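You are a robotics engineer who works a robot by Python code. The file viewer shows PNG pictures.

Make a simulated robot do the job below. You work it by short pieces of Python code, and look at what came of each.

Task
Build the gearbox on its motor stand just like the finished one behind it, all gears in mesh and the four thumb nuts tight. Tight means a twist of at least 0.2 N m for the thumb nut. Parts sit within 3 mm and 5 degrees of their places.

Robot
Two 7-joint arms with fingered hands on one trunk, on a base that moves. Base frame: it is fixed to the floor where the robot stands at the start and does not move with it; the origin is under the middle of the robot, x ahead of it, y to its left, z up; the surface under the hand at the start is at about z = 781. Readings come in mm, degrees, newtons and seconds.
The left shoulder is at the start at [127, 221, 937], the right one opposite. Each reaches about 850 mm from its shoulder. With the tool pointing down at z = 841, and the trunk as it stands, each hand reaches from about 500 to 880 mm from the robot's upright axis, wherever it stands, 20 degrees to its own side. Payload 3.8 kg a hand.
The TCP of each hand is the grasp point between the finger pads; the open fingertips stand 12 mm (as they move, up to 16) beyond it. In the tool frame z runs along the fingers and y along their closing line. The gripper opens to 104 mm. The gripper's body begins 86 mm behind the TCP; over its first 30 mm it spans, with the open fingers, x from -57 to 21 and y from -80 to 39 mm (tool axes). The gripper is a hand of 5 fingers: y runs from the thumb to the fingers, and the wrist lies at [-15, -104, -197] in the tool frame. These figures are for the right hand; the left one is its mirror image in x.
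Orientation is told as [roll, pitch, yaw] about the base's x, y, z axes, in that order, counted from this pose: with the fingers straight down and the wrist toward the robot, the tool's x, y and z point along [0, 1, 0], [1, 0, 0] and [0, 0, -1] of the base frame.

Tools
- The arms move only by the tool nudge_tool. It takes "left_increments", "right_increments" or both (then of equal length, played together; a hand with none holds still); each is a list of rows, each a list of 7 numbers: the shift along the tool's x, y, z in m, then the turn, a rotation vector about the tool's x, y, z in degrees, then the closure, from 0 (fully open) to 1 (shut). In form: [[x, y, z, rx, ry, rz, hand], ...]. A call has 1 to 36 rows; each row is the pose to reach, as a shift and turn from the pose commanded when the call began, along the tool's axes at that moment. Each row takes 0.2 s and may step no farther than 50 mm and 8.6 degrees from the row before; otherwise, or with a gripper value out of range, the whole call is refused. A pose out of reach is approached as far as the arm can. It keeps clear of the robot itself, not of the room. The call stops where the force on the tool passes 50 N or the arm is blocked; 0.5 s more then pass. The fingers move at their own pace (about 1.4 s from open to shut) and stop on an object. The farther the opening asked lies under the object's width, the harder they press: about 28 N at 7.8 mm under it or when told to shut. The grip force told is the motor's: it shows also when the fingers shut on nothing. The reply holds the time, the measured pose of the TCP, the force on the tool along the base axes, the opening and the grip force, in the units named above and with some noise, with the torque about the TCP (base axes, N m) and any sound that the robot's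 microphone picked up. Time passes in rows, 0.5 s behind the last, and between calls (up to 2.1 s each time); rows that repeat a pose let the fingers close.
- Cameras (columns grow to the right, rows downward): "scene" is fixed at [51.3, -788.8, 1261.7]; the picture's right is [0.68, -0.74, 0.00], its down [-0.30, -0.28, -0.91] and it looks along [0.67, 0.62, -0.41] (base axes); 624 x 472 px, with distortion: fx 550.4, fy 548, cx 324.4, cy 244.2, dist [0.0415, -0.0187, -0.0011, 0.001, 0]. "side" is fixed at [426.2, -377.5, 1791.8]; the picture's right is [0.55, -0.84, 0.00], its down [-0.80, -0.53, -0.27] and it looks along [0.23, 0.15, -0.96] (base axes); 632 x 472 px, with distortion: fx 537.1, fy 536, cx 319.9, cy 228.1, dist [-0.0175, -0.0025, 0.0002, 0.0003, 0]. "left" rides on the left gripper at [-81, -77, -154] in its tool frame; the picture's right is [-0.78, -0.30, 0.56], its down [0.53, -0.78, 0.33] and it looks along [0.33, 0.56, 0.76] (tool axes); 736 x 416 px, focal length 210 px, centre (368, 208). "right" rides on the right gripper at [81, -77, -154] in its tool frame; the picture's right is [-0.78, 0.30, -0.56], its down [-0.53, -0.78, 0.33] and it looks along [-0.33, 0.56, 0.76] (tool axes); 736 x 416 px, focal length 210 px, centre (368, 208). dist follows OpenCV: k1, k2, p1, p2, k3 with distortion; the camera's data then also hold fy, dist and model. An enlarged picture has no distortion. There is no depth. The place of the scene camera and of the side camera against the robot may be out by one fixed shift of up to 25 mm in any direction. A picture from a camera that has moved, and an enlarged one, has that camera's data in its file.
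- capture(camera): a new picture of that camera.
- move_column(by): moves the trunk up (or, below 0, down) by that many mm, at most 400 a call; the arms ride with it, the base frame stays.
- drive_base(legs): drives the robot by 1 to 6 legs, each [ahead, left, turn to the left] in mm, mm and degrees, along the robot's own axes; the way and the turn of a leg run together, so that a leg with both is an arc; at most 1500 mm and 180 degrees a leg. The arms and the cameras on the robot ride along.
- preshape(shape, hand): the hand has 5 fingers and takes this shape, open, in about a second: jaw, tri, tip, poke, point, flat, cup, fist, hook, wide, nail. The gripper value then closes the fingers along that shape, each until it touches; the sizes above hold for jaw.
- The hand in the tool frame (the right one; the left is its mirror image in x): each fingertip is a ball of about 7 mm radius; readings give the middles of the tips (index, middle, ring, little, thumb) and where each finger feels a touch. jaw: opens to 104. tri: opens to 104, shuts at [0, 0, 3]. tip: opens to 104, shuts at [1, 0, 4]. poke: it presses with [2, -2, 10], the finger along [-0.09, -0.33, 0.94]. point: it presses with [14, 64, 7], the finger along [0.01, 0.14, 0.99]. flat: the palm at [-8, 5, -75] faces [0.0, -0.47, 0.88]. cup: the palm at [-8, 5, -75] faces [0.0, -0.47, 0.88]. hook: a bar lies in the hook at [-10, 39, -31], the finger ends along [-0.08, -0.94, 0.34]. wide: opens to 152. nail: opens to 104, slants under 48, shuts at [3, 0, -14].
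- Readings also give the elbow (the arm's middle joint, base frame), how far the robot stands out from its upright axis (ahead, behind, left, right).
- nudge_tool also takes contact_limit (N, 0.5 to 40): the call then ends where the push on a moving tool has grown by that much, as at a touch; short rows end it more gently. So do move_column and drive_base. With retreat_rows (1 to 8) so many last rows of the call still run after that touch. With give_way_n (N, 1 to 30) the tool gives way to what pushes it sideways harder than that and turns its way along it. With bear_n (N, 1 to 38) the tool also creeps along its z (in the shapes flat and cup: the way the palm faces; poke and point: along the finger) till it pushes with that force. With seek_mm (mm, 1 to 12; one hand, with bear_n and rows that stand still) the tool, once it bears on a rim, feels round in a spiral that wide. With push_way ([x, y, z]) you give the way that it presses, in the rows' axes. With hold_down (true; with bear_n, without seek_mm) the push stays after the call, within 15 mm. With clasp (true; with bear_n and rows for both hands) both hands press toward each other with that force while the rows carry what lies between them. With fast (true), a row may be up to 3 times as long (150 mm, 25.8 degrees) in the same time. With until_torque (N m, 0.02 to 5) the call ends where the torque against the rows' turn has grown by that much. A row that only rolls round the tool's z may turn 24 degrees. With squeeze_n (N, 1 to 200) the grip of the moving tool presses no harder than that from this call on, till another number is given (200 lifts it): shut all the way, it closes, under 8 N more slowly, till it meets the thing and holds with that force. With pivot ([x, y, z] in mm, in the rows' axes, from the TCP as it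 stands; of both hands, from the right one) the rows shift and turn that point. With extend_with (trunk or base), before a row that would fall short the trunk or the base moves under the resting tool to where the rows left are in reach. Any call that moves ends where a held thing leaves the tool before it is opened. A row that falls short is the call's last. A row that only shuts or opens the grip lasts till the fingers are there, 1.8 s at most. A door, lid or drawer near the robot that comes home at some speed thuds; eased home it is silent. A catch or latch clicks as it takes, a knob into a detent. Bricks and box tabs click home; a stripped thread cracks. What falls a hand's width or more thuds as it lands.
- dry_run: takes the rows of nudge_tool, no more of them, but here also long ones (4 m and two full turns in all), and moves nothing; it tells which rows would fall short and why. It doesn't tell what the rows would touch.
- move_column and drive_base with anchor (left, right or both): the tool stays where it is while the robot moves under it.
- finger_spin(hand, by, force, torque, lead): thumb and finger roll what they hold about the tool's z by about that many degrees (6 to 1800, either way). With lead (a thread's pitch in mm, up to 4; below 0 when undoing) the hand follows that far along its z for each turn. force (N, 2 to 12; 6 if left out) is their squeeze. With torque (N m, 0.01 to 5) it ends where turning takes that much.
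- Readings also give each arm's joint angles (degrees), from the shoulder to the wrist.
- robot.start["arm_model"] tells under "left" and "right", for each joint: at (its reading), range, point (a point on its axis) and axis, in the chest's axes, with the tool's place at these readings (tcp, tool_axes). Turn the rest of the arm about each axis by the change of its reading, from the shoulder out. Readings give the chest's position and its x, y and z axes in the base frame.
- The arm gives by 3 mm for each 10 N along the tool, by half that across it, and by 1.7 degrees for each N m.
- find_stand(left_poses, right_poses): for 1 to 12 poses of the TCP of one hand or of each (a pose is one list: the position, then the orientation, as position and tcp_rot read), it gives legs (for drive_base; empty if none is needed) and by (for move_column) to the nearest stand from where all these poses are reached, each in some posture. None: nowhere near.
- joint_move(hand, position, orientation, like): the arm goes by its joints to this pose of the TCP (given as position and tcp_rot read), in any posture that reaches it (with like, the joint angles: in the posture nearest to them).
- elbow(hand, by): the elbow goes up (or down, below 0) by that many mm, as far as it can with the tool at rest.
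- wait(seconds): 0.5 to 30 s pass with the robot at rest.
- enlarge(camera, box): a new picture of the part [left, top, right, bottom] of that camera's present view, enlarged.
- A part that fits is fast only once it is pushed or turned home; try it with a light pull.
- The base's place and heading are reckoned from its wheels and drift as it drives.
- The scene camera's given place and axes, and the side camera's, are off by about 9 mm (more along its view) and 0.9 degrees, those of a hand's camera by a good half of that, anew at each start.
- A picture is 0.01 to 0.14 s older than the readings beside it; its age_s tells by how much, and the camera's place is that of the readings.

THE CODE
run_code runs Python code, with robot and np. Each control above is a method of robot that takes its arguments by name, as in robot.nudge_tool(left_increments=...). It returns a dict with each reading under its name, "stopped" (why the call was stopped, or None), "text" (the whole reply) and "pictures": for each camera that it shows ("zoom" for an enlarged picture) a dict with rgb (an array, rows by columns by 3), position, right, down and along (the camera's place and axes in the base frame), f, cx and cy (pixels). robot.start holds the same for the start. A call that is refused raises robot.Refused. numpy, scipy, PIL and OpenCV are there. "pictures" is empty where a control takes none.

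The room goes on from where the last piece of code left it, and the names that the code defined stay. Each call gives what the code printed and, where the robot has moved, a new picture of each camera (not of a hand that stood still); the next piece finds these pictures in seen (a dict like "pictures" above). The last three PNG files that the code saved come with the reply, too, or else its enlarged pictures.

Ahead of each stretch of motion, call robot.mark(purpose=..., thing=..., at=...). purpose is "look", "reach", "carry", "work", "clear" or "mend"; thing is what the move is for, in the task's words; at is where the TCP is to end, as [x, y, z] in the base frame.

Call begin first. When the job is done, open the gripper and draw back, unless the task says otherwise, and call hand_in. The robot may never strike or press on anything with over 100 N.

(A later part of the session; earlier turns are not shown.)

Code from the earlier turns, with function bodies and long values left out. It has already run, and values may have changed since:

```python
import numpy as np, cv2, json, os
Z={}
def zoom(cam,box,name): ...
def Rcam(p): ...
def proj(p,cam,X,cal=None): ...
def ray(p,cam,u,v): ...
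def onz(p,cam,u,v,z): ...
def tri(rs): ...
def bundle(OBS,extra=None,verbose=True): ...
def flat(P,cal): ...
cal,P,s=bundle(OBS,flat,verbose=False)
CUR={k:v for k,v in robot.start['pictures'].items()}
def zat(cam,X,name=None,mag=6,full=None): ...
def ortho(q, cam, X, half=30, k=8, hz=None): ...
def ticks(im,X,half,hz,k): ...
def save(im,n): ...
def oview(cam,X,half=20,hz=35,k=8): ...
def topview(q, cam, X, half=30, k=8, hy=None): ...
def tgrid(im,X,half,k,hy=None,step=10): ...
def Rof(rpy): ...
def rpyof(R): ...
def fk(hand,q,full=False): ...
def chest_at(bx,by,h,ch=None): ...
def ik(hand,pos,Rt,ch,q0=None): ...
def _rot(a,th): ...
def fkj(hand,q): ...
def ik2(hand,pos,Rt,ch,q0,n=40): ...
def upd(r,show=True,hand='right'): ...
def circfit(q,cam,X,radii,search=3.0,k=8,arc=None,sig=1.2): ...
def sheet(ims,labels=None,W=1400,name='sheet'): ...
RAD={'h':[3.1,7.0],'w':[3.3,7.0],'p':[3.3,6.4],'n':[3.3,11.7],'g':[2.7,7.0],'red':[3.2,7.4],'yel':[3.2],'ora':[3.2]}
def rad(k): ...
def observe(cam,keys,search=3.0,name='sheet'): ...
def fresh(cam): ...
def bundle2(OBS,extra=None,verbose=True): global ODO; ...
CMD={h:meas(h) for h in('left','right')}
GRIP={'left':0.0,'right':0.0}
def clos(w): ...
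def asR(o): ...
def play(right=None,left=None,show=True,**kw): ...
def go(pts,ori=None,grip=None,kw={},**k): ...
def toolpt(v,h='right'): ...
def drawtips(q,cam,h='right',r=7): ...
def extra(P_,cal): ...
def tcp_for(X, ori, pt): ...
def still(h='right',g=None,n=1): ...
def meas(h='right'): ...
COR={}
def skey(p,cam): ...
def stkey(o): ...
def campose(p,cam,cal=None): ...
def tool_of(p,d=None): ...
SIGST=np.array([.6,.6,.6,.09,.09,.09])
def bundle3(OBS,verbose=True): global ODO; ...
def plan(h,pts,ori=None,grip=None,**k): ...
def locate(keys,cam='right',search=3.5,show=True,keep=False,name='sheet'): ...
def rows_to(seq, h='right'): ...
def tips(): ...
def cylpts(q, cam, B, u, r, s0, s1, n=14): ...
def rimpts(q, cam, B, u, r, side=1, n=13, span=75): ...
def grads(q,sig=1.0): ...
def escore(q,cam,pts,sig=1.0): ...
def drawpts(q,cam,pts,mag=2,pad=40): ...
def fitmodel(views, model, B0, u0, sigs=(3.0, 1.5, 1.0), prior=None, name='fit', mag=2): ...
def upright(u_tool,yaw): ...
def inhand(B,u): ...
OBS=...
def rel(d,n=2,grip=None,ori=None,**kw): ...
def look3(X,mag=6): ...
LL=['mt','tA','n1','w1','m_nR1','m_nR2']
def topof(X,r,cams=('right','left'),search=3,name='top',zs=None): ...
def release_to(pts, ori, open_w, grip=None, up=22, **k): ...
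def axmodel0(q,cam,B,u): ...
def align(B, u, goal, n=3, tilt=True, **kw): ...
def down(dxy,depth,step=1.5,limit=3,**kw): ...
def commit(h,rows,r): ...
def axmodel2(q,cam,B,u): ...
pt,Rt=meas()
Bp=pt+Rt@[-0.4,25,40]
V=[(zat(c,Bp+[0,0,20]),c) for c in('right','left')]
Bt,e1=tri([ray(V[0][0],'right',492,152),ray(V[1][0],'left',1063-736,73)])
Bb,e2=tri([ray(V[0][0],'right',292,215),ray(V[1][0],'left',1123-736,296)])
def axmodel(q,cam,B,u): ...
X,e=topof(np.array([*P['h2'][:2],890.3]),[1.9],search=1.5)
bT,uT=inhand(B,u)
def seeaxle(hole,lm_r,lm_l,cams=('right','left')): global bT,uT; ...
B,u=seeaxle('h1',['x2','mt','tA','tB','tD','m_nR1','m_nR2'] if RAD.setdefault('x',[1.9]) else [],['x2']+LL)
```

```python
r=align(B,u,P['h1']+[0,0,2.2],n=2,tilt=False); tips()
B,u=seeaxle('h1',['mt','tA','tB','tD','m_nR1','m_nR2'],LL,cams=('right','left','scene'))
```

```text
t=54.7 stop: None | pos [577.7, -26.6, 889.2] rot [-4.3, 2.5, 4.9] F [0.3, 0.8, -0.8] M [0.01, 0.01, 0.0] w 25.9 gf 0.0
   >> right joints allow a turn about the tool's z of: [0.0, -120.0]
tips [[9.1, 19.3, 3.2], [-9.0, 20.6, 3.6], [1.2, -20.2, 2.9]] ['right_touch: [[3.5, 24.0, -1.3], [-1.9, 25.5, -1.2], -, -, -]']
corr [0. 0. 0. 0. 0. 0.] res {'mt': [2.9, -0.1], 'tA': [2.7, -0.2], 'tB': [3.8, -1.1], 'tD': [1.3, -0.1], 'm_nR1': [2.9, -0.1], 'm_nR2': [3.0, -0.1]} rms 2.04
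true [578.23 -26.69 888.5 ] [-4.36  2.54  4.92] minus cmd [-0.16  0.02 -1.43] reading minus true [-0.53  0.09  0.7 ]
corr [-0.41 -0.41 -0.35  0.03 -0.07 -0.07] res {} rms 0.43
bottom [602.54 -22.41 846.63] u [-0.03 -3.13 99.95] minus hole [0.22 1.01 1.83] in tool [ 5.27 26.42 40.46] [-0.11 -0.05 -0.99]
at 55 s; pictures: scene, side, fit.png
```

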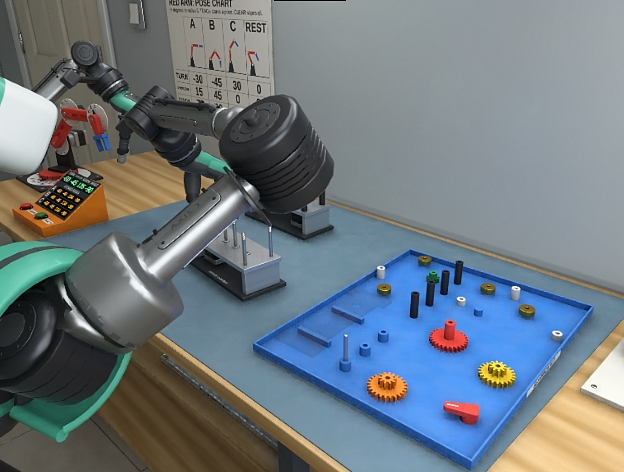

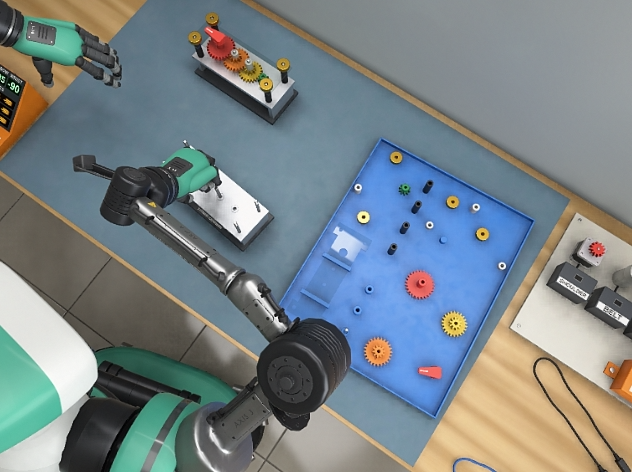

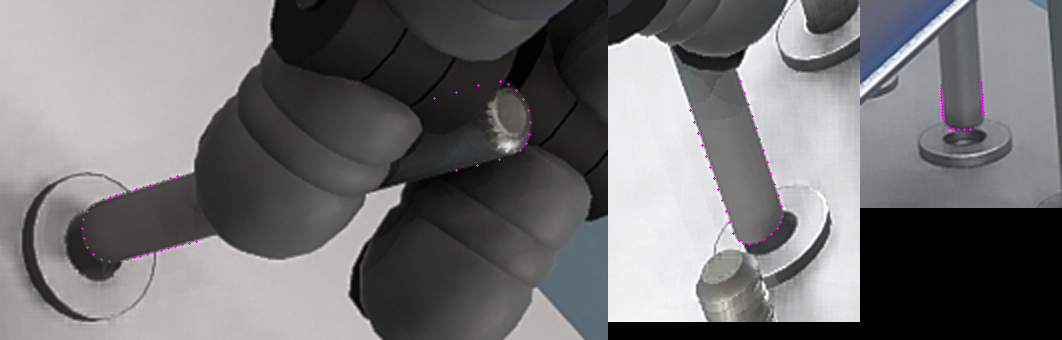

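```python
def locate(keys,cam='right',search=5,show=False,keep=False,name='sheet',quiet=False):
    fresh(cam); k=skey(CUR[cam],cam); COR.pop(k,None)
    H,W=CUR[cam]['rgb'].shape[:2]
    keys=[x for x in keys if (lambda w:12<w[0]<W-12 and 12<w[1]<H-12)(proj(CUR[cam],cam,P[x]))]
    o,ims,lab=observe(cam,keys,search)
    def f(d,w):
        COR[k]=d
        return np.concatenate([(proj(Z[x[0]],cam,P[x[2]])-x[3])/0.8*wi for x,wi in zip(o,w)]+[d/SIGST])
    def solve(w):
        d=np.zeros(6)
        for it in range(2):
            r0=f(d,w); J=np.stack([(f(d+1e-3*np.eye(6)[j],w)-r0)/1e-3 for j in range(6)],1); d=d-np.linalg.lstsq(J,r0,rcond=None)[0]
        return d,np.sum(f(d,w)**2)
    w=np.ones(len(o)); d,c=solve(w)
    while w.sum()>3:
        tr=[(solve(w*(np.arange(len(o))!=j))[1],j) for j in range(len(o)) if w[j]]; cb,j=min(tr)
        if c-cb<12: break
        w[j]=0; d,c=solve(w)
    e=f(d,np.ones(len(o)))[:-6].reshape(-1,2)*.8; COR[k]=d
    if show: sheet(ims,lab,name=name)
    if keep: OBS.extend([x for x,wi in zip(o,w) if wi])
    msg='%s corr %s n %d dropped %s rms %.2f'%(cam,d,w.sum(),[x[2] for x,wi in zip(o,w) if not wi],np.sqrt((e[w>0]**2).mean()))
    if cam=='right':
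        pt,Rt=meas(); msg+=' | true %s %s minus cmd %s'%(pt,rpyof(Rt),pt-CMD['right'][0])
    if not quiet: print(msg)
    return o
B,u=seeaxle('h1',['mt','tA','tB','tD','m_nR1','m_nR2'],LL,cams=('right','left','scene'))
```

```text
right corr [ 0.16 -0.25  0.07  0.01 -0.07 -0.05] n 6 dropped [] rms 0.37 | true [578.39 -27.07 888.64] [-4.35  2.47  4.87] minus cmd [-0.   -0.36 -1.3 ]
left corr [-0.42 -0.39 -0.35  0.03 -0.07 -0.07] n 6 dropped [] rms 0.42
bottom [602.51 -22.51 846.81] u [ 0.45 -3.33 99.94] minus hole [0.18 0.91 2.02] in tool [ 5.58 26.2  40.42] [-0.11 -0.04 -0.99]
at 55 s; pictures: fit.png
```

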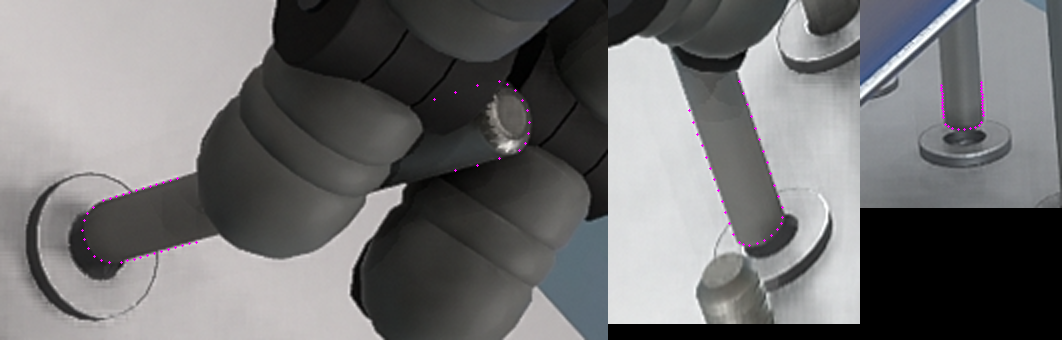

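```python
p0=CMD['right'][0]; g=GRIP['right']
seq=[(p0+d,None,g) for d in ([-.2,-1.0,-.3],[-.2,-1.0,-1.5],[-.2,-1.0,-3],[-.2,-.9,-4.5],[-.2,-.5,-6],[-.2,-.1,-7.5],[-.2,.1,-9],[-.2,.1,-10.5],[-.2,.1,-11.7],[-.2,.1,-12.7],[-.2,.1,-13.7],[-.2,.1,-14.7])]
r=play(right=rows_to(seq),contact_limit=4); tips()
look3(P['h1']+[0,0,22])
```

```text
t=57.7 stop: None | pos [577.6, -26.0, 873.0] rot [-4.7, 2.9, 4.9] F [0.0, 0.9, 0.3] M [-0.01, 0.02, 0.0] w 26.7 gf 0.1
   >> right joints allow a turn about the tool's z of: [0.0, -120.0]
tips [[9.1, 19.3, 3.2], [-9.0, 20.6, 3.6], [1.2, -20.2, 2.9]] []
at 58 s; pictures: scene, right, side, look.png
```

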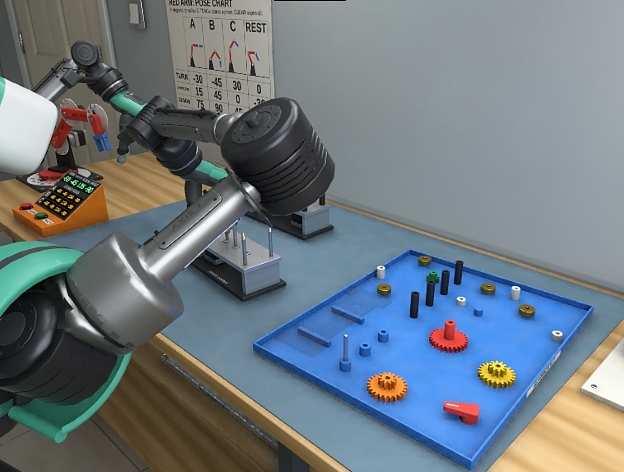

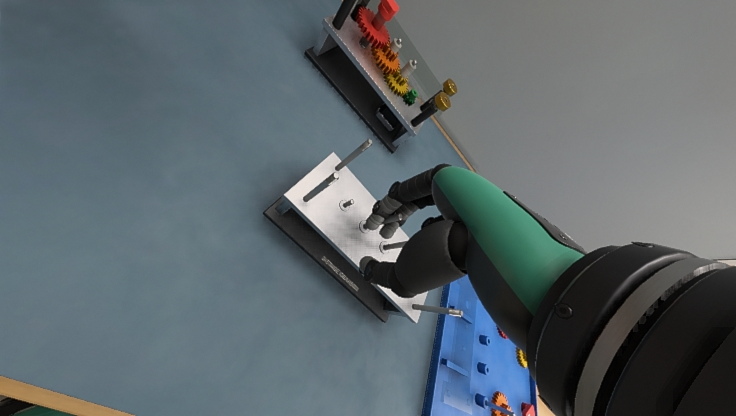

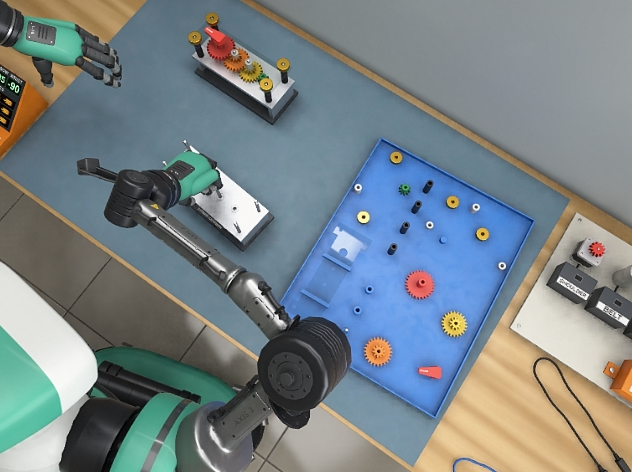

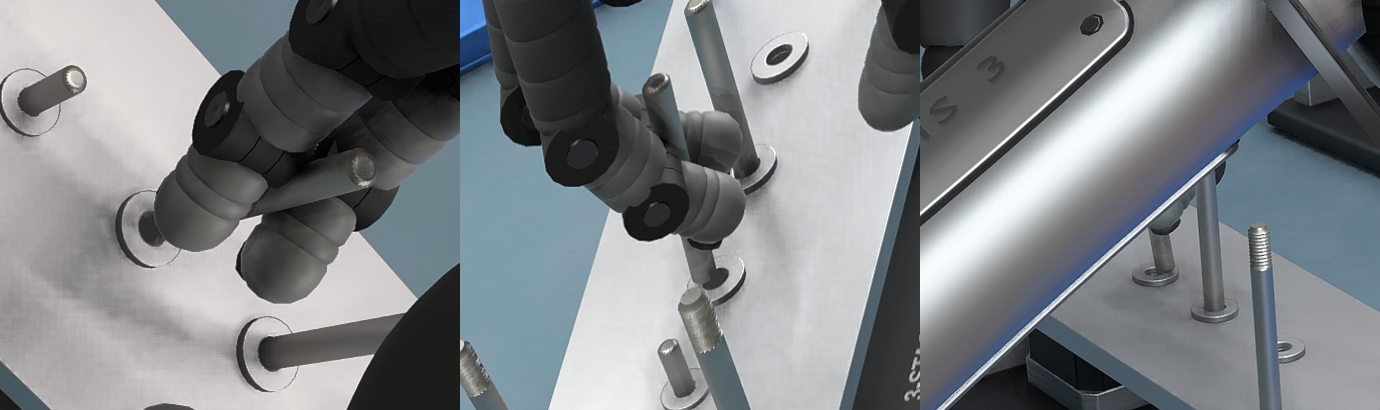

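```python
locate(['mt','tA','tB','tD','m_nR1','m_nR2']); locate(['x2','h3']+LL,cam='left',search=3); fresh('scene'); fresh('side')
V=[(zat(c,P['h1']+[0,0,25]),c) for c in('right','left','scene')]
def big(q,c,X,w=150,h=150,m=3,gain=1.3):
    u_,v_=proj(q,c,np.array(X,float)); H,W=q['rgb'].shape[:2]; x0=int(np.clip(u_-w,0,W-2*w)); y0=int(np.clip(v_-h,0,H-2*h)); print(c,'origin',x0,y0,'mag',m)
    return np.clip(cv2.resize(q['rgb'][y0:y0+2*h,x0:x0+2*w],None,fx=m,fy=m,interpolation=cv2.INTER_CUBIC)*float(gain),0,255).astype(np.uint8)
save(big(*V[0],P['h1']+[0,0,28],190,130,3,1.5),'t1'); save(big(*V[1],P['h1']+[0,0,28],150,150,3),'t2'); save(big(*V[2],P['h1']+[0,0,8],80,70,5),'t3')
```

```text
right corr [-0.38 -0.49 -0.02  0.03 -0.02  0.05] n 6 dropped [] rms 0.45 | true [578.04 -27.1  873.59] [-4.65  2.84  4.85] minus cmd [-0.15 -0.49 -1.64]
left corr [ 0.01 -0.73 -0.59  0.03 -0.11 -0.09] n 8 dropped [] rms 0.77
right origin 190 75 mag 3
left origin 214 47 mag 3
scene origin 235 216 mag 5
at 58 s; pictures: t1.png, t2.png, t3.png
```

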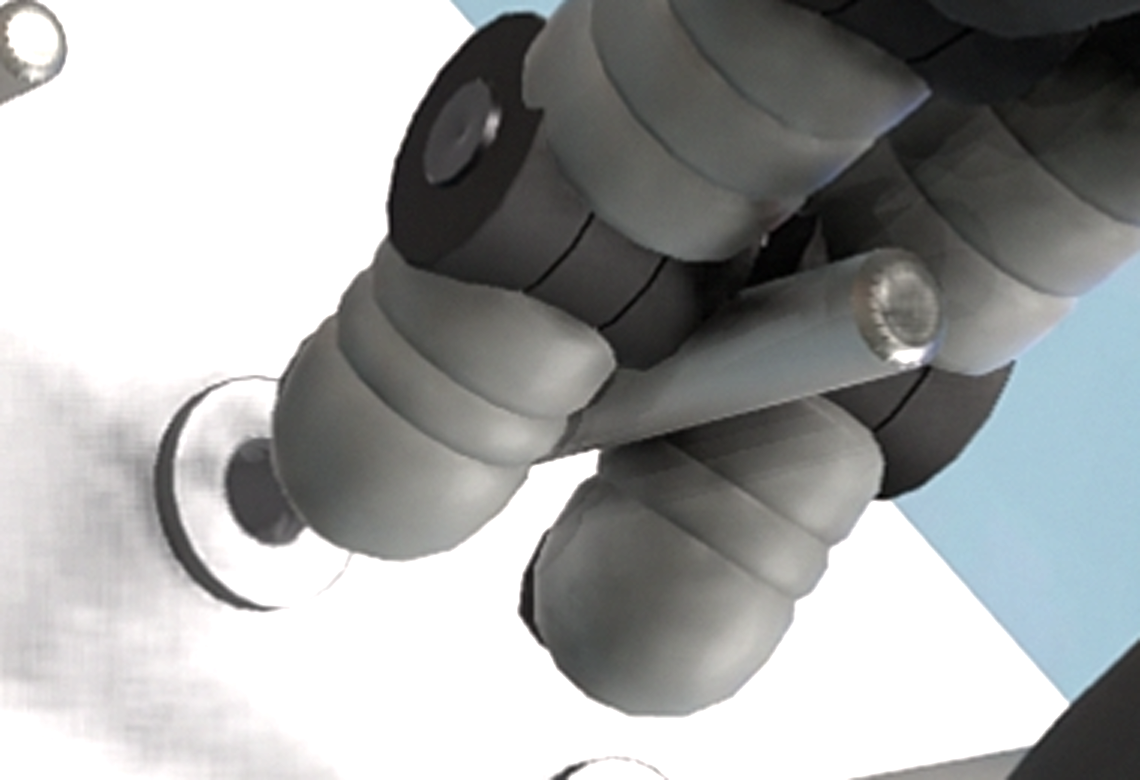

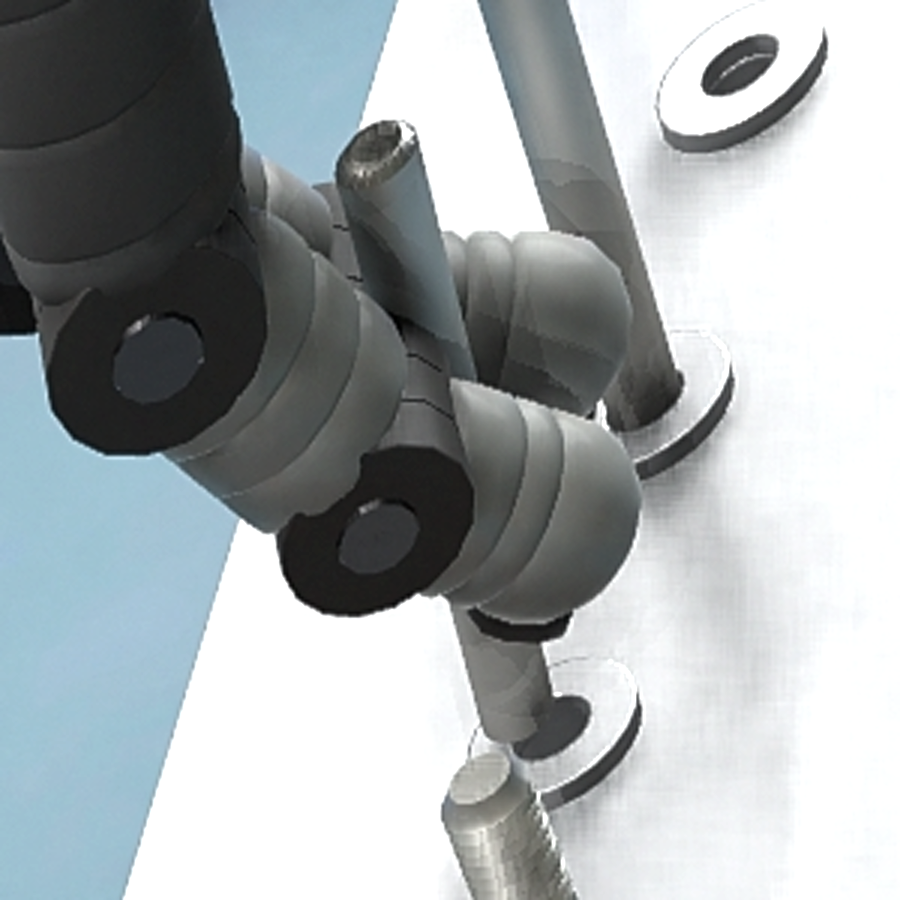

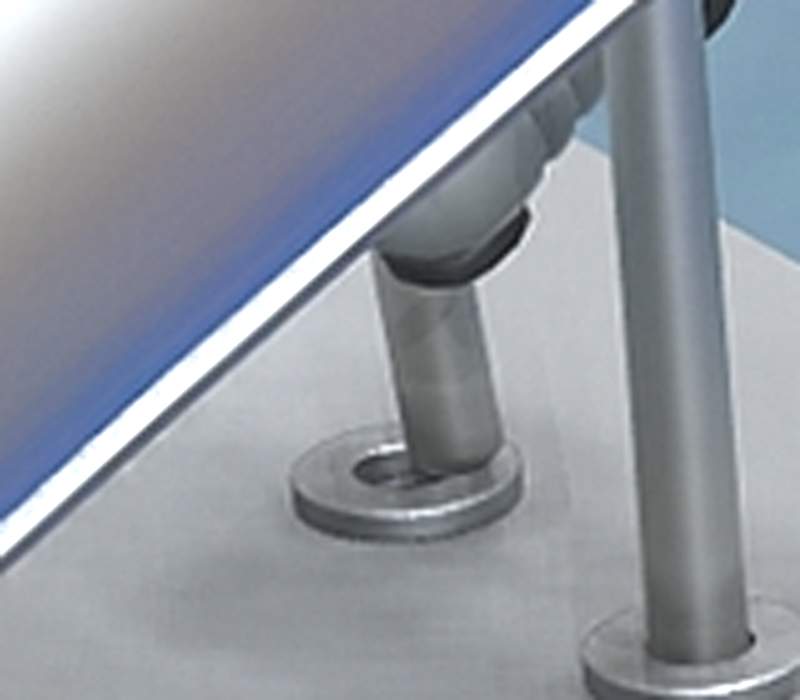

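```python
Bt,e1=tri([ray(V[0][0],'right',489,175.5),ray(V[1][0],'left',339.7,96)])
Bb,e2=tri([ray(V[2][0],'scene',326,306.2),ray(V[1][0],'left',386,284)])
print(Bt,e1,Bb,e2,np.linalg.norm(Bt-Bb))
def axm(q,cam,B,u):
    if cam=='right': return cylpts(q,cam,B,u,3,43,52,6)+rimpts(q,cam,B+u*53.4,u,2.9,-1,9)
    if cam=='left': return cylpts(q,cam,B,u,3,1.5,9,5)+rimpts(q,cam,B+u*.6,u,2.8,1,9)+cylpts(q,cam,B,u,3,44,52,6)
    return cylpts(q,cam,B,u,3,1.5,11,6)+rimpts(q,cam,B+u*.6,u,2.8,1,9)
B,u=fitmodel(V,axm,Bb,(Bt-Bb)/np.linalg.norm(Bt-Bb),sigs=(1.5,1.0),mag=3); bT,uT=inhand(B,u)
print(B-P['h1'],u*100,bT,uT, 'axle at tip level',bT+uT*(bT[2]-3.5), 'top',bT+uT*54)
```

```text
[599.77 -22.02 899.72] [0.03, 0.03] [604.8  -24.81 845.87] [0.14, 0.14] 54.1515631743404
[ 2.57 -1.1   0.26] [-8.41  2.96 99.6 ] [ 2.52 28.35 27.05] [-0.04 -0.13 -0.99] axle at tip level [ 1.48 25.28  3.72] top [  0.14  21.3  -26.43]
at 58 s; pictures: fit.png
```

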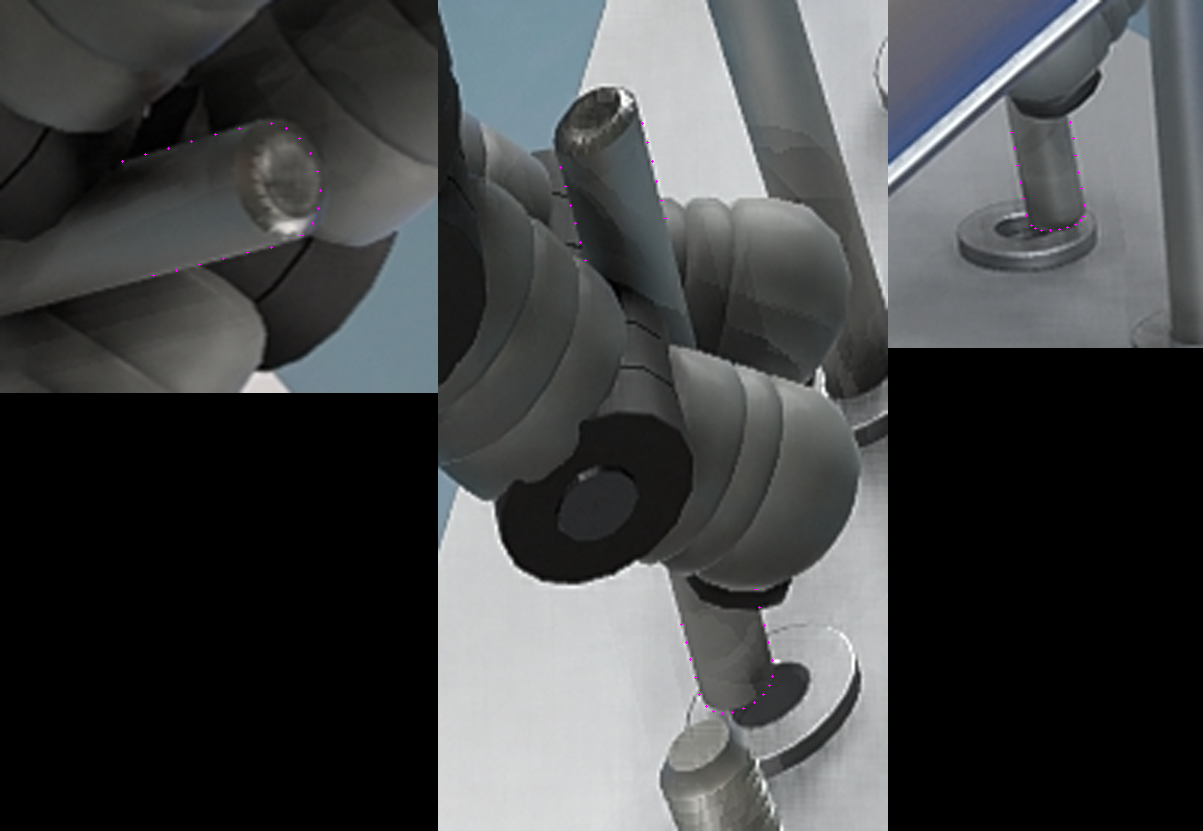

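```python
robot.mark(purpose='mend',thing='axle',at=(CMD['right'][0]+[16,1,0]).tolist())
p0,Rc=CMD['right']; yh=Rc[:,1].copy(); yh[2]=0; yh/=np.linalg.norm(yh)
r=play(right=rows_to([(p0+yh*a,None,clos(w)) for a,w in ((2.3,20),(4.5,16),(6.7,12))])); tips()
def seeaxm(sigs=(3,1.5,1.0),B0=None,u0=None,cams=('right','left','scene'),model=None):
    global bT,uT
    locate(['mt','tA','tB','tD','m_nR1','m_nR2'],quiet=False); locate(['x2','h3']+LL,cam='left',search=3,quiet=True); fresh('scene')
    V=[(zat(c,P['h1']+[0,0,25]),c) for c in cams]
    B_,u_=fitmodel(V,model or axm,B if B0 is None else B0,u if u0 is None else u0,sigs=sigs,mag=2.5); bT,uT=inhand(B_,u_)
    print('minus hole',B_-P['h1'],'u',u_*100,'tool',bT,uT, 'at tip level',bT+uT*(bT[2]-3.5)); return B_,u_
B,u=seeaxm(); look3(P['h1']+[0,0,25])
```

```text
t=58.8 stop: None | pos [584.1, -26.2, 874.5] rot [-4.7, 2.9, 4.9] F [-0.3, 0.4, -0.3] M [-0.02, 0.01, -0.01] w 17.0 gf 8.3
   >> right joints allow a turn about the tool's z of: [0.0, -120.0]
tips [[8.0, 11.5, 2.0], [-8.8, 11.6, 2.0], [1.3, -6.8, 0.7]] ['right_touch: [[3.1, 17.8, -3.0], [-3.3, 18.5, -2.1], -, -, -]']
right corr [-0.25 -0.66 -1.04  0.06 -0.05 -0.08] n 6 dropped [] rms 0.47 | true [584.51 -26.42 873.76] [-4.66  2.85  4.9 ] minus cmd [-0.36 -0.38 -1.47]
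minus hole [4.51 0.81 1.84] u [-8.61 -0.38 99.63] tool [ 4.   23.88 25.72] [-0.08 -0.14 -0.99] at tip level [ 2.29 20.87  3.77]
at 59 s; pictures: scene, right, side, fit.png, look.png
```

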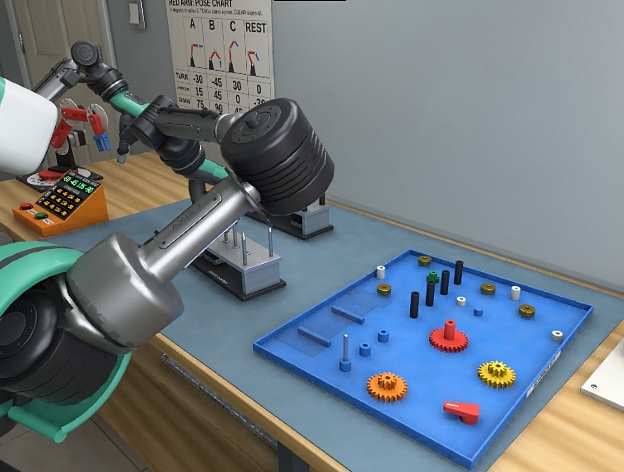

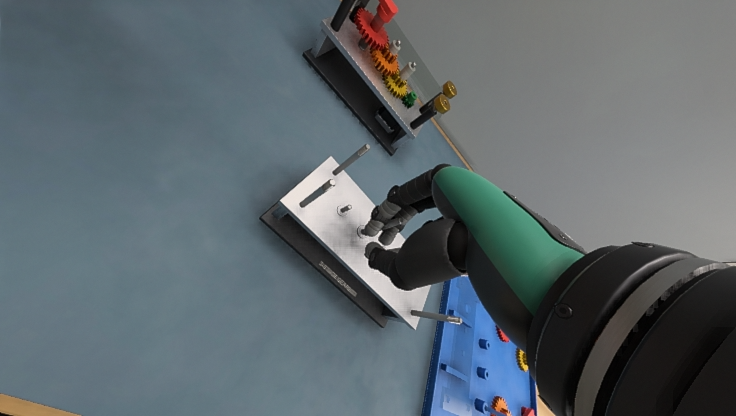

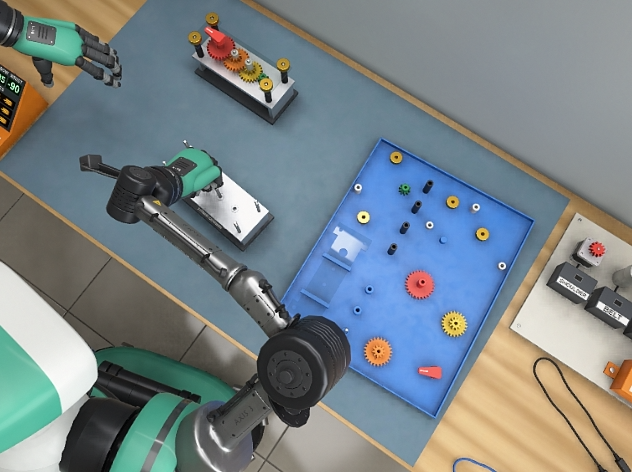

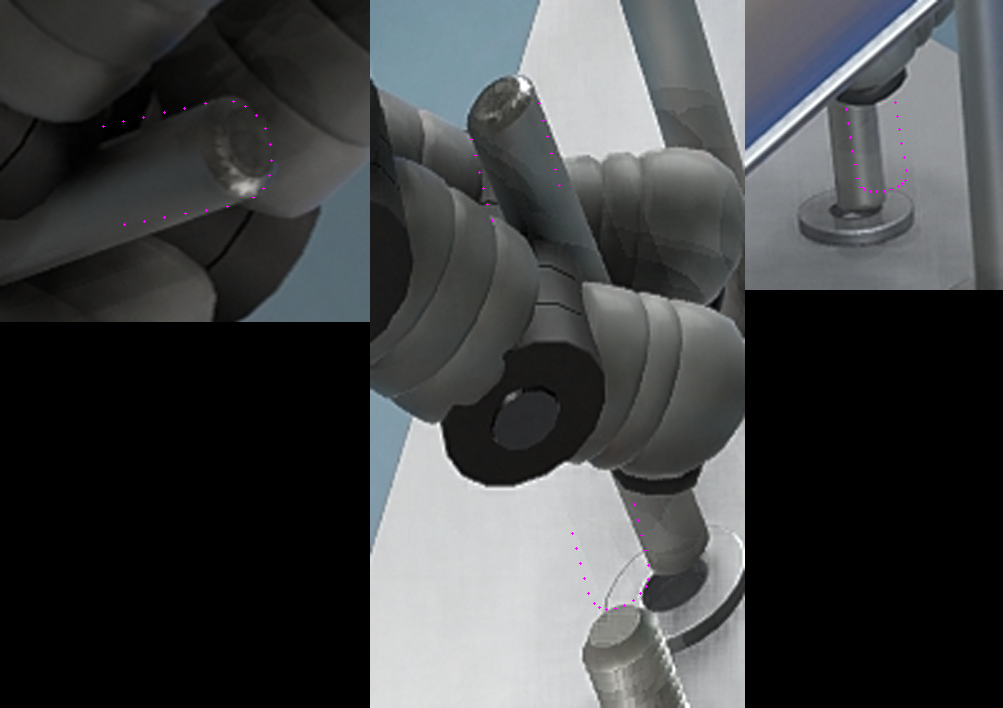

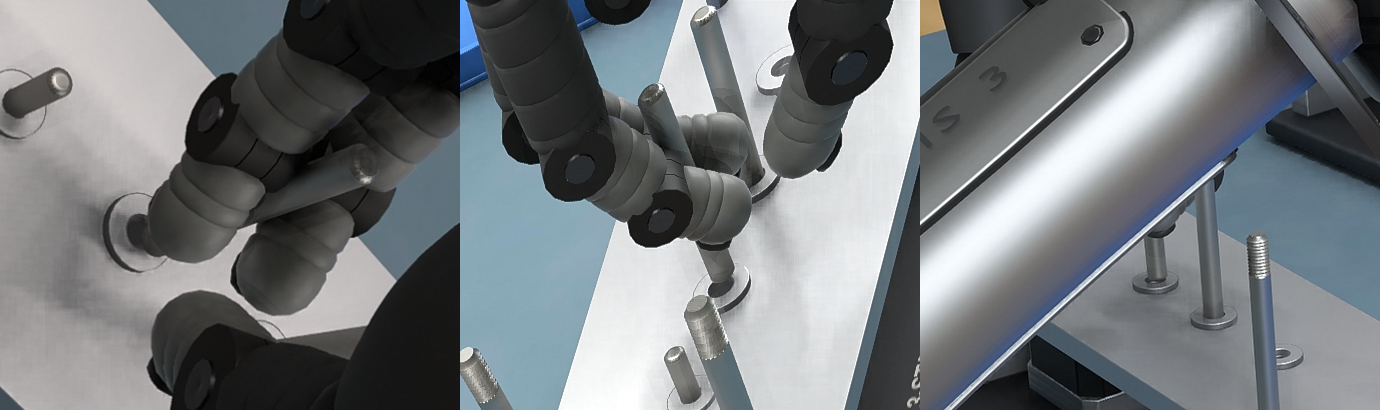

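```python
def endsearch(V,model,top,B0,rng=4,L=54):
    best=[]
    for dx in np.arange(-rng,rng+.1,1):
        for dy in np.arange(-rng,rng+.1,1):
            for dz in (-1,0,1,2):
                b=B0+[dx,dy,dz]; w=top-b; w/=np.linalg.norm(w)
                best.append((sum(escore(q,c,model(q,c,b,w),2.0) for q,c in V),tuple(b),tuple(w)))
    s,b,w=max(best); return np.array(b),np.array(w)
V=[(zat(c,P['h1']+[0,0,25]),c) for c in('right','left','scene')]
top,e=topof(np.array([601,-22,901.]),[1.9],search=3); print(top,e)
b,w=endsearch(V,axm,top,P['h1']+[0,0,1.5])
B,u=fitmodel(V,axm,b,w,sigs=(1.5,1.0),mag=2.5); bT,uT=inhand(B,u)
print('minus hole',B-P['h1'],'u',u*100,'tool',bT,uT, 'at tip level',bT+uT*(bT[2]-3.5))
```

```text
[602.09 -22.67 900.86] [0.25, 0.25]
minus hole [-1.07 -1.91  1.49] u [ 1.9   4.97 99.86] tool [ 1.82 18.12 26.55] [-0.03 -0.03 -1.  ] at tip level [ 1.05 17.5   3.52]
at 59 s; pictures: top.png, fit.png
```

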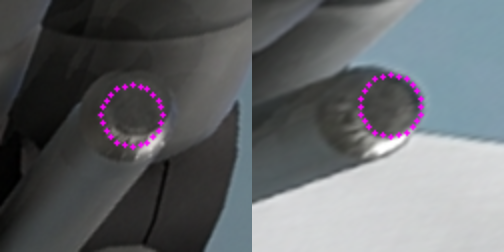

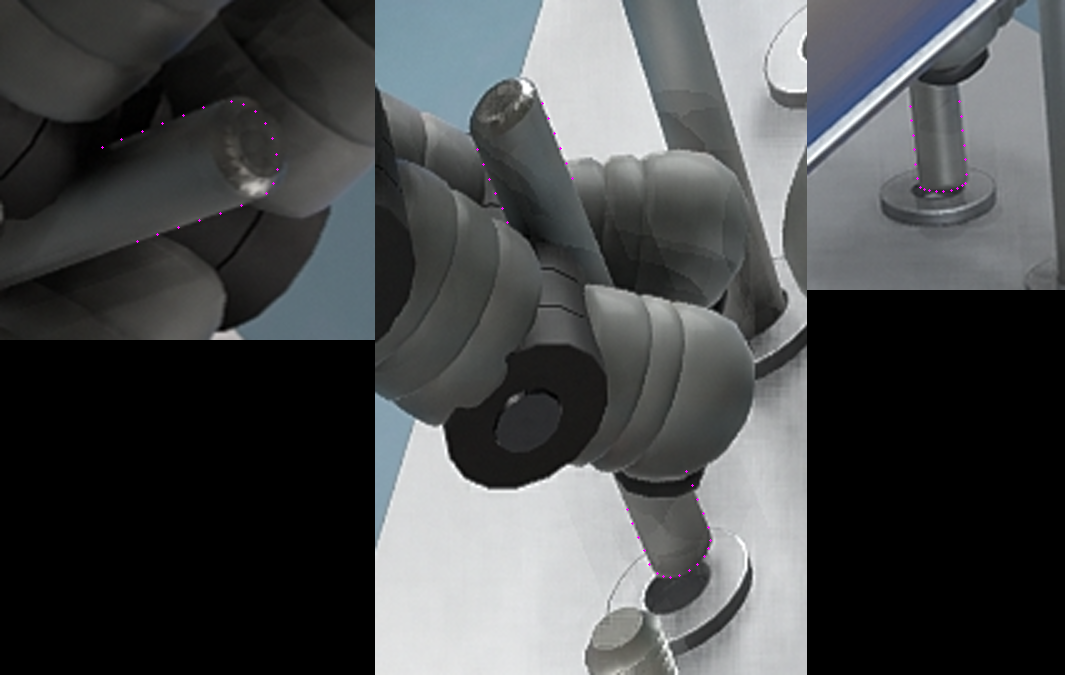

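```python
def seeaxm(Bguess,hole='h1',rng=3):
    global bT,uT
    locate(['mt','tA','tB','tD','m_nR1','m_nR2'],quiet=False); locate(['x2','h3']+LL,cam='left',search=3,quiet=True); fresh('scene')
    pt,Rt=meas(); top,e=topof(pt+Rt@(bT+54.5*uT),[1.9],search=2.5)
    V=[(zat(c,P[hole]+[0,0,25]),c) for c in('right','left','scene')]
    b,w=endsearch(V,axm,top,Bguess,rng)
    B_,u_=fitmodel(V,axm,b,w,sigs=(1.5,1.0),mag=2.5); bT,uT=inhand(B_,u_)
    print('top',top,'minus hole',B_-P[hole],'u',u_*100,'tool',bT,uT); return B_,u_
r=align(B,u,P['h1']+[0,0,1.5],n=3); tips()
B,u=seeaxm(P['h1']+[0,0,1.])
```

```text
t=60.0 stop: None | pos [585.8, -26.4, 874.6] rot [-1.8, 1.4, 4.9] F [-0.2, 0.3, 1.9] M [-0.01, 0.02, -0.01] w 11.9 gf 0.1
   >> right joints allow a turn about the tool's z of: [10.0, -120.0]
tips [[8.2, 15.8, 4.9], [-8.6, 15.1, 4.9], [-0.6, -13.5, 3.9]] ['right_touch: [[3.4, 19.9, -1.6], [-2.1, 21.1, 0.0], -, -, -]']
right corr [-0.67  0.3  -0.83  0.05 -0.03  0.05] n 6 dropped [] rms 0.42 | true [585.7  -26.33 873.53] [-1.77  1.37  4.98] minus cmd [ 0.28 -0.84 -1.3 ]
top [604.93 -23.53 900.2 ] minus hole [3.04 0.48 1.02] u [-0.42 -1.26 99.99] tool [ 2.51 20.54 27.17] [-0.04 -0.03 -1.  ]
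at 60 s; pictures: scene, right, side, top.png, fit.png
```

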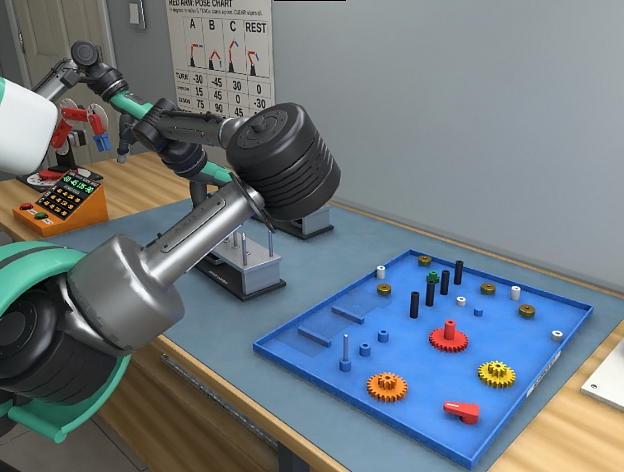

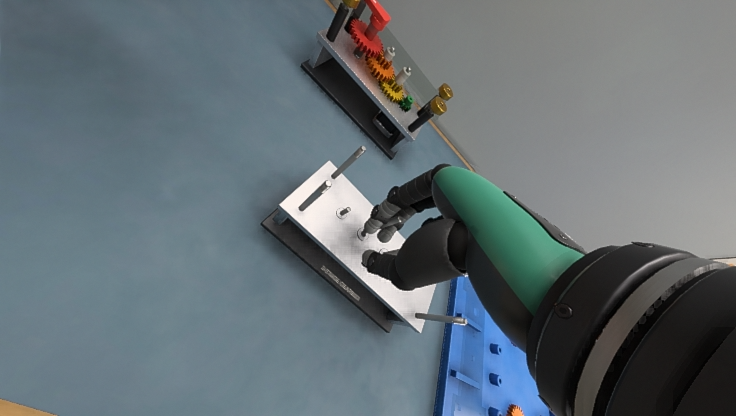

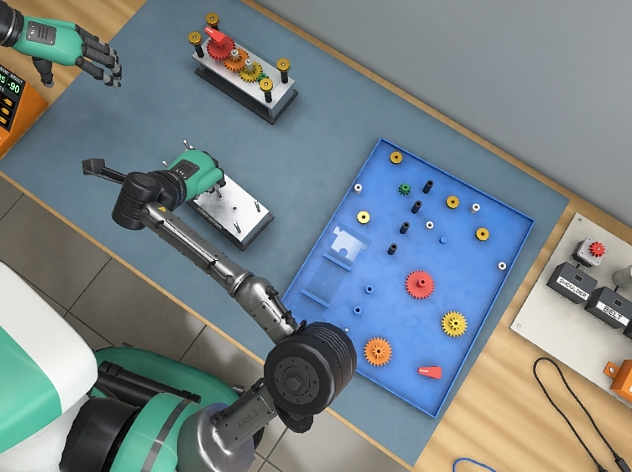

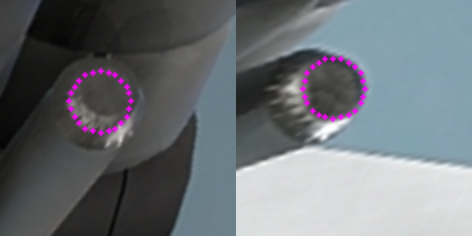

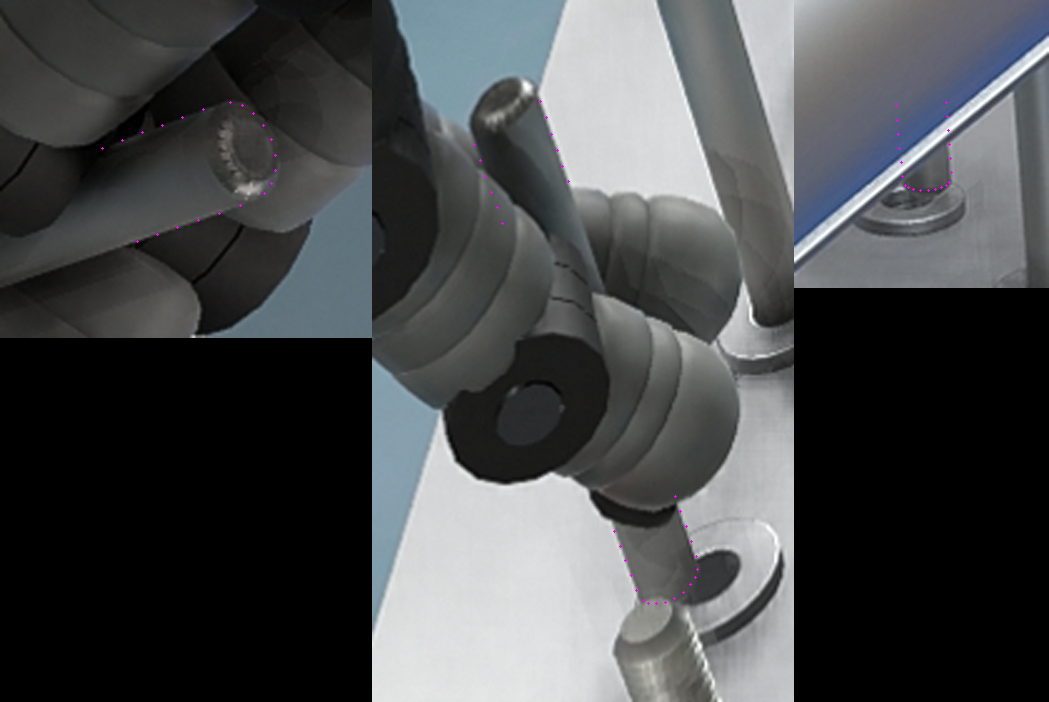

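```python
r=align(B,u,P['h1']+[0,0,1.4],n=3,tilt=False); tips()
B,u=seeaxm(P['h1']+[0,0,1.],rng=2)
```

```text
t=61.1 stop: None | pos [582.9, -26.9, 873.1] rot [-1.9, 1.4, 4.9] F [0.5, -0.4, -0.6] M [-0.02, -0.04, -0.02] w 12.9 gf 0.0
   >> right joints allow a turn about the tool's z of: [10.0, -120.0]
tips [[8.7, 13.5, 4.7], [-9.8, 12.5, 4.1], [-0.6, -13.5, 3.9]] ['right_touch: [[4.0, 18.4, -2.0], [-1.5, 19.0, -0.6], -, -, -]']
right corr [-0.09  0.77 -0.29  0.06  0.02  0.03] n 3 dropped ['tA', 'tB', 'tD'] rms 3.63 | true [582.19 -26.46 874.03] [-1.87  1.44  5.01] minus cmd [-0.2  -0.5  -1.19]
top [599.18 -24.29 900.28] minus hole [-0.13  0.4  -0.64] u [-6.42 -0.32 99.79] tool [ 2.64 20.97 29.29] [-0.03 -0.09 -1.  ]
at 61 s; pictures: scene, side, top.png, fit.png
```

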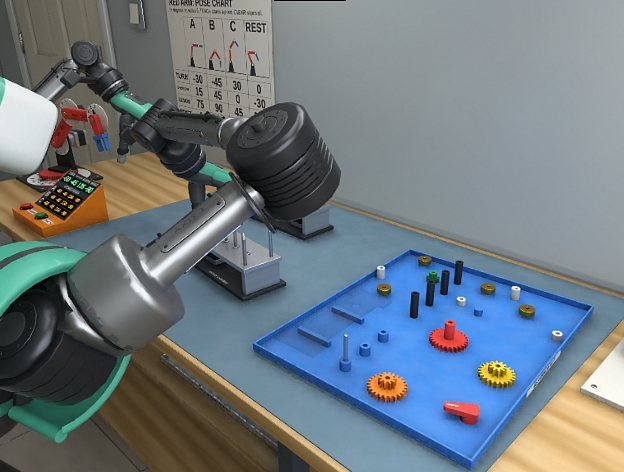

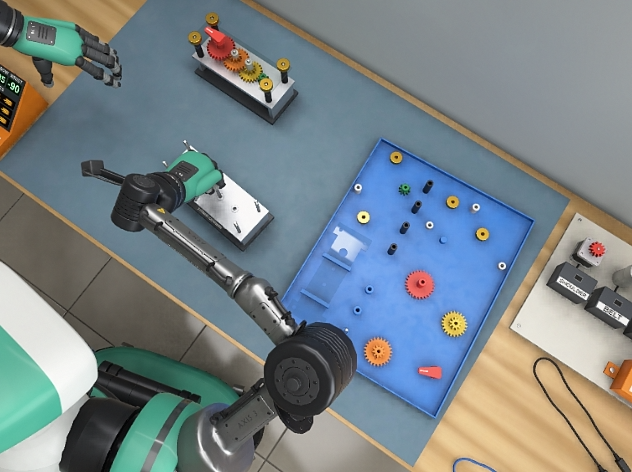

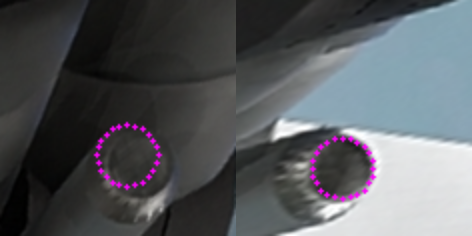

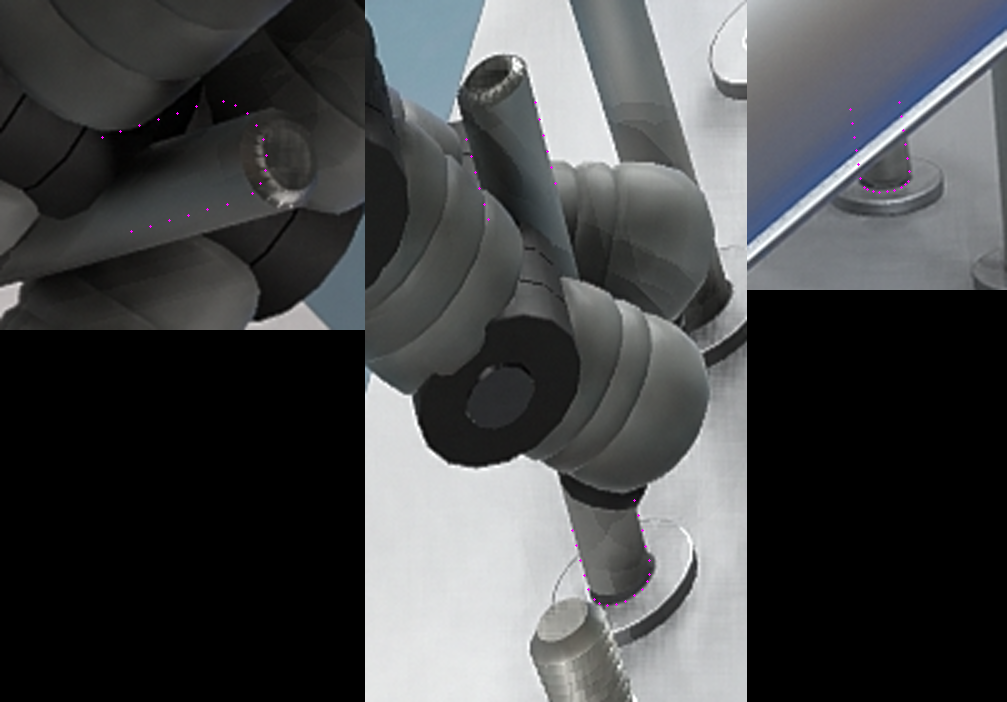

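```python
locate(['mt','tA','tB','tD','m_nR1','m_nR2','m_nL1','m_nL2'],show=True,name='s1')
ims=[big(zat(c,P['h1']),c,P['h1']+[0,0,2],55,55,4,1.1) for c in('right','left','scene')]; save(np.hstack(ims),'t1')
print(topof(np.array([599.2,-24.3,900]),[1.9],search=2))
```

```text
right corr [ 0.44  0.46 -1.11  0.12  0.    0.01] n 6 dropped [] rms 0.38 | true [582.72 -26.6  873.23] [-1.79  1.42  5.  ] minus cmd [ 0.34 -0.63 -1.99]
right origin 319 150 mag 4
left origin 312 147 mag 4
scene origin 255 174 mag 4
(array([598.82, -24.21, 899.82]), [0.13, 0.13])
at 61 s; pictures: s1.png, t1.png, top.png
```

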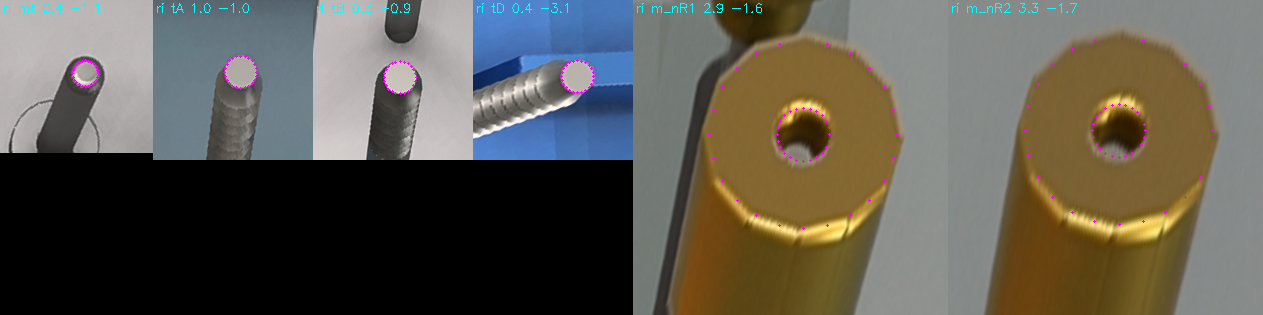

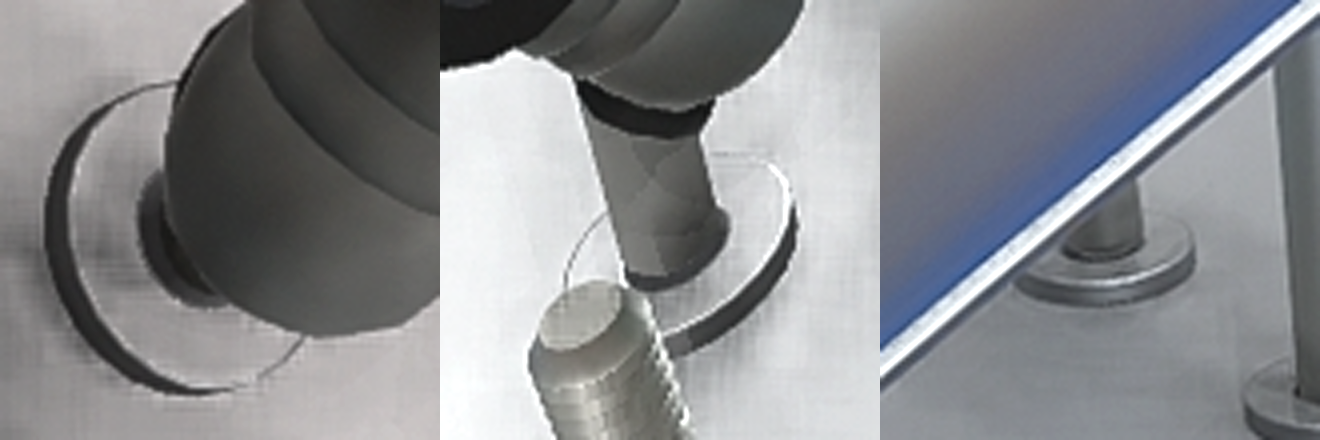

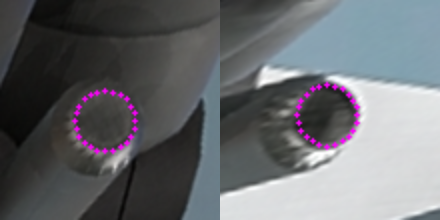

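```python
p0=CMD['right'][0]; g=GRIP['right']
r=play(right=rows_to([(p0+d,None,g) for d in ([0,0,-.8],[0,0,-1.6],[0.2,0,-2.4],[0.5,.1,-3.2])])); tips()
locate(['mt','tA','tB','tD','m_nR1','m_nR2']); locate(['x2','h3']+LL,cam='left',search=3,quiet=True); fresh('scene')
ims=[big(zat(c,P['h1']),c,P['h1']+[0,0,2],55,55,4,1.1) for c in('right','left','scene')]; save(np.hstack(ims),'t1')
print(topof(np.array([599.8,-24,897.5]),[1.9],search=3.5))
```

```text
t=62.5 stop: None | pos [582.3, -25.9, 870.3] rot [-1.9, 1.5, 5.0] F [-0.5, -0.5, -0.5] M [0.0, -0.02, -0.03] w 12.3 gf 0.1
   >> right joints allow a turn about the tool's z of: [10.0, -120.0]
tips [[8.7, 13.5, 4.7], [-8.9, 13.0, 4.2], [-0.6, -13.5, 3.9]] ['right_touch: [[3.9, 19.1, -2.2], [-2.2, 19.2, 0.2], -, -, -]']
right corr [ 0.08  0.4  -0.07  0.03 -0.    0.02] n 3 dropped ['tA', 'tB', 'tD'] rms 1.52 | true [582.62 -26.37 871.25] [-1.84  1.41  5.01] minus cmd [-0.26 -0.5  -0.76]
right origin 319 146 mag 4
left origin 312 147 mag 4
scene origin 255 174 mag 4
(array([601.11, -25.25, 896.39]), [0.04, 0.04])
at 63 s; pictures: scene, side, t1.png, top.png
```

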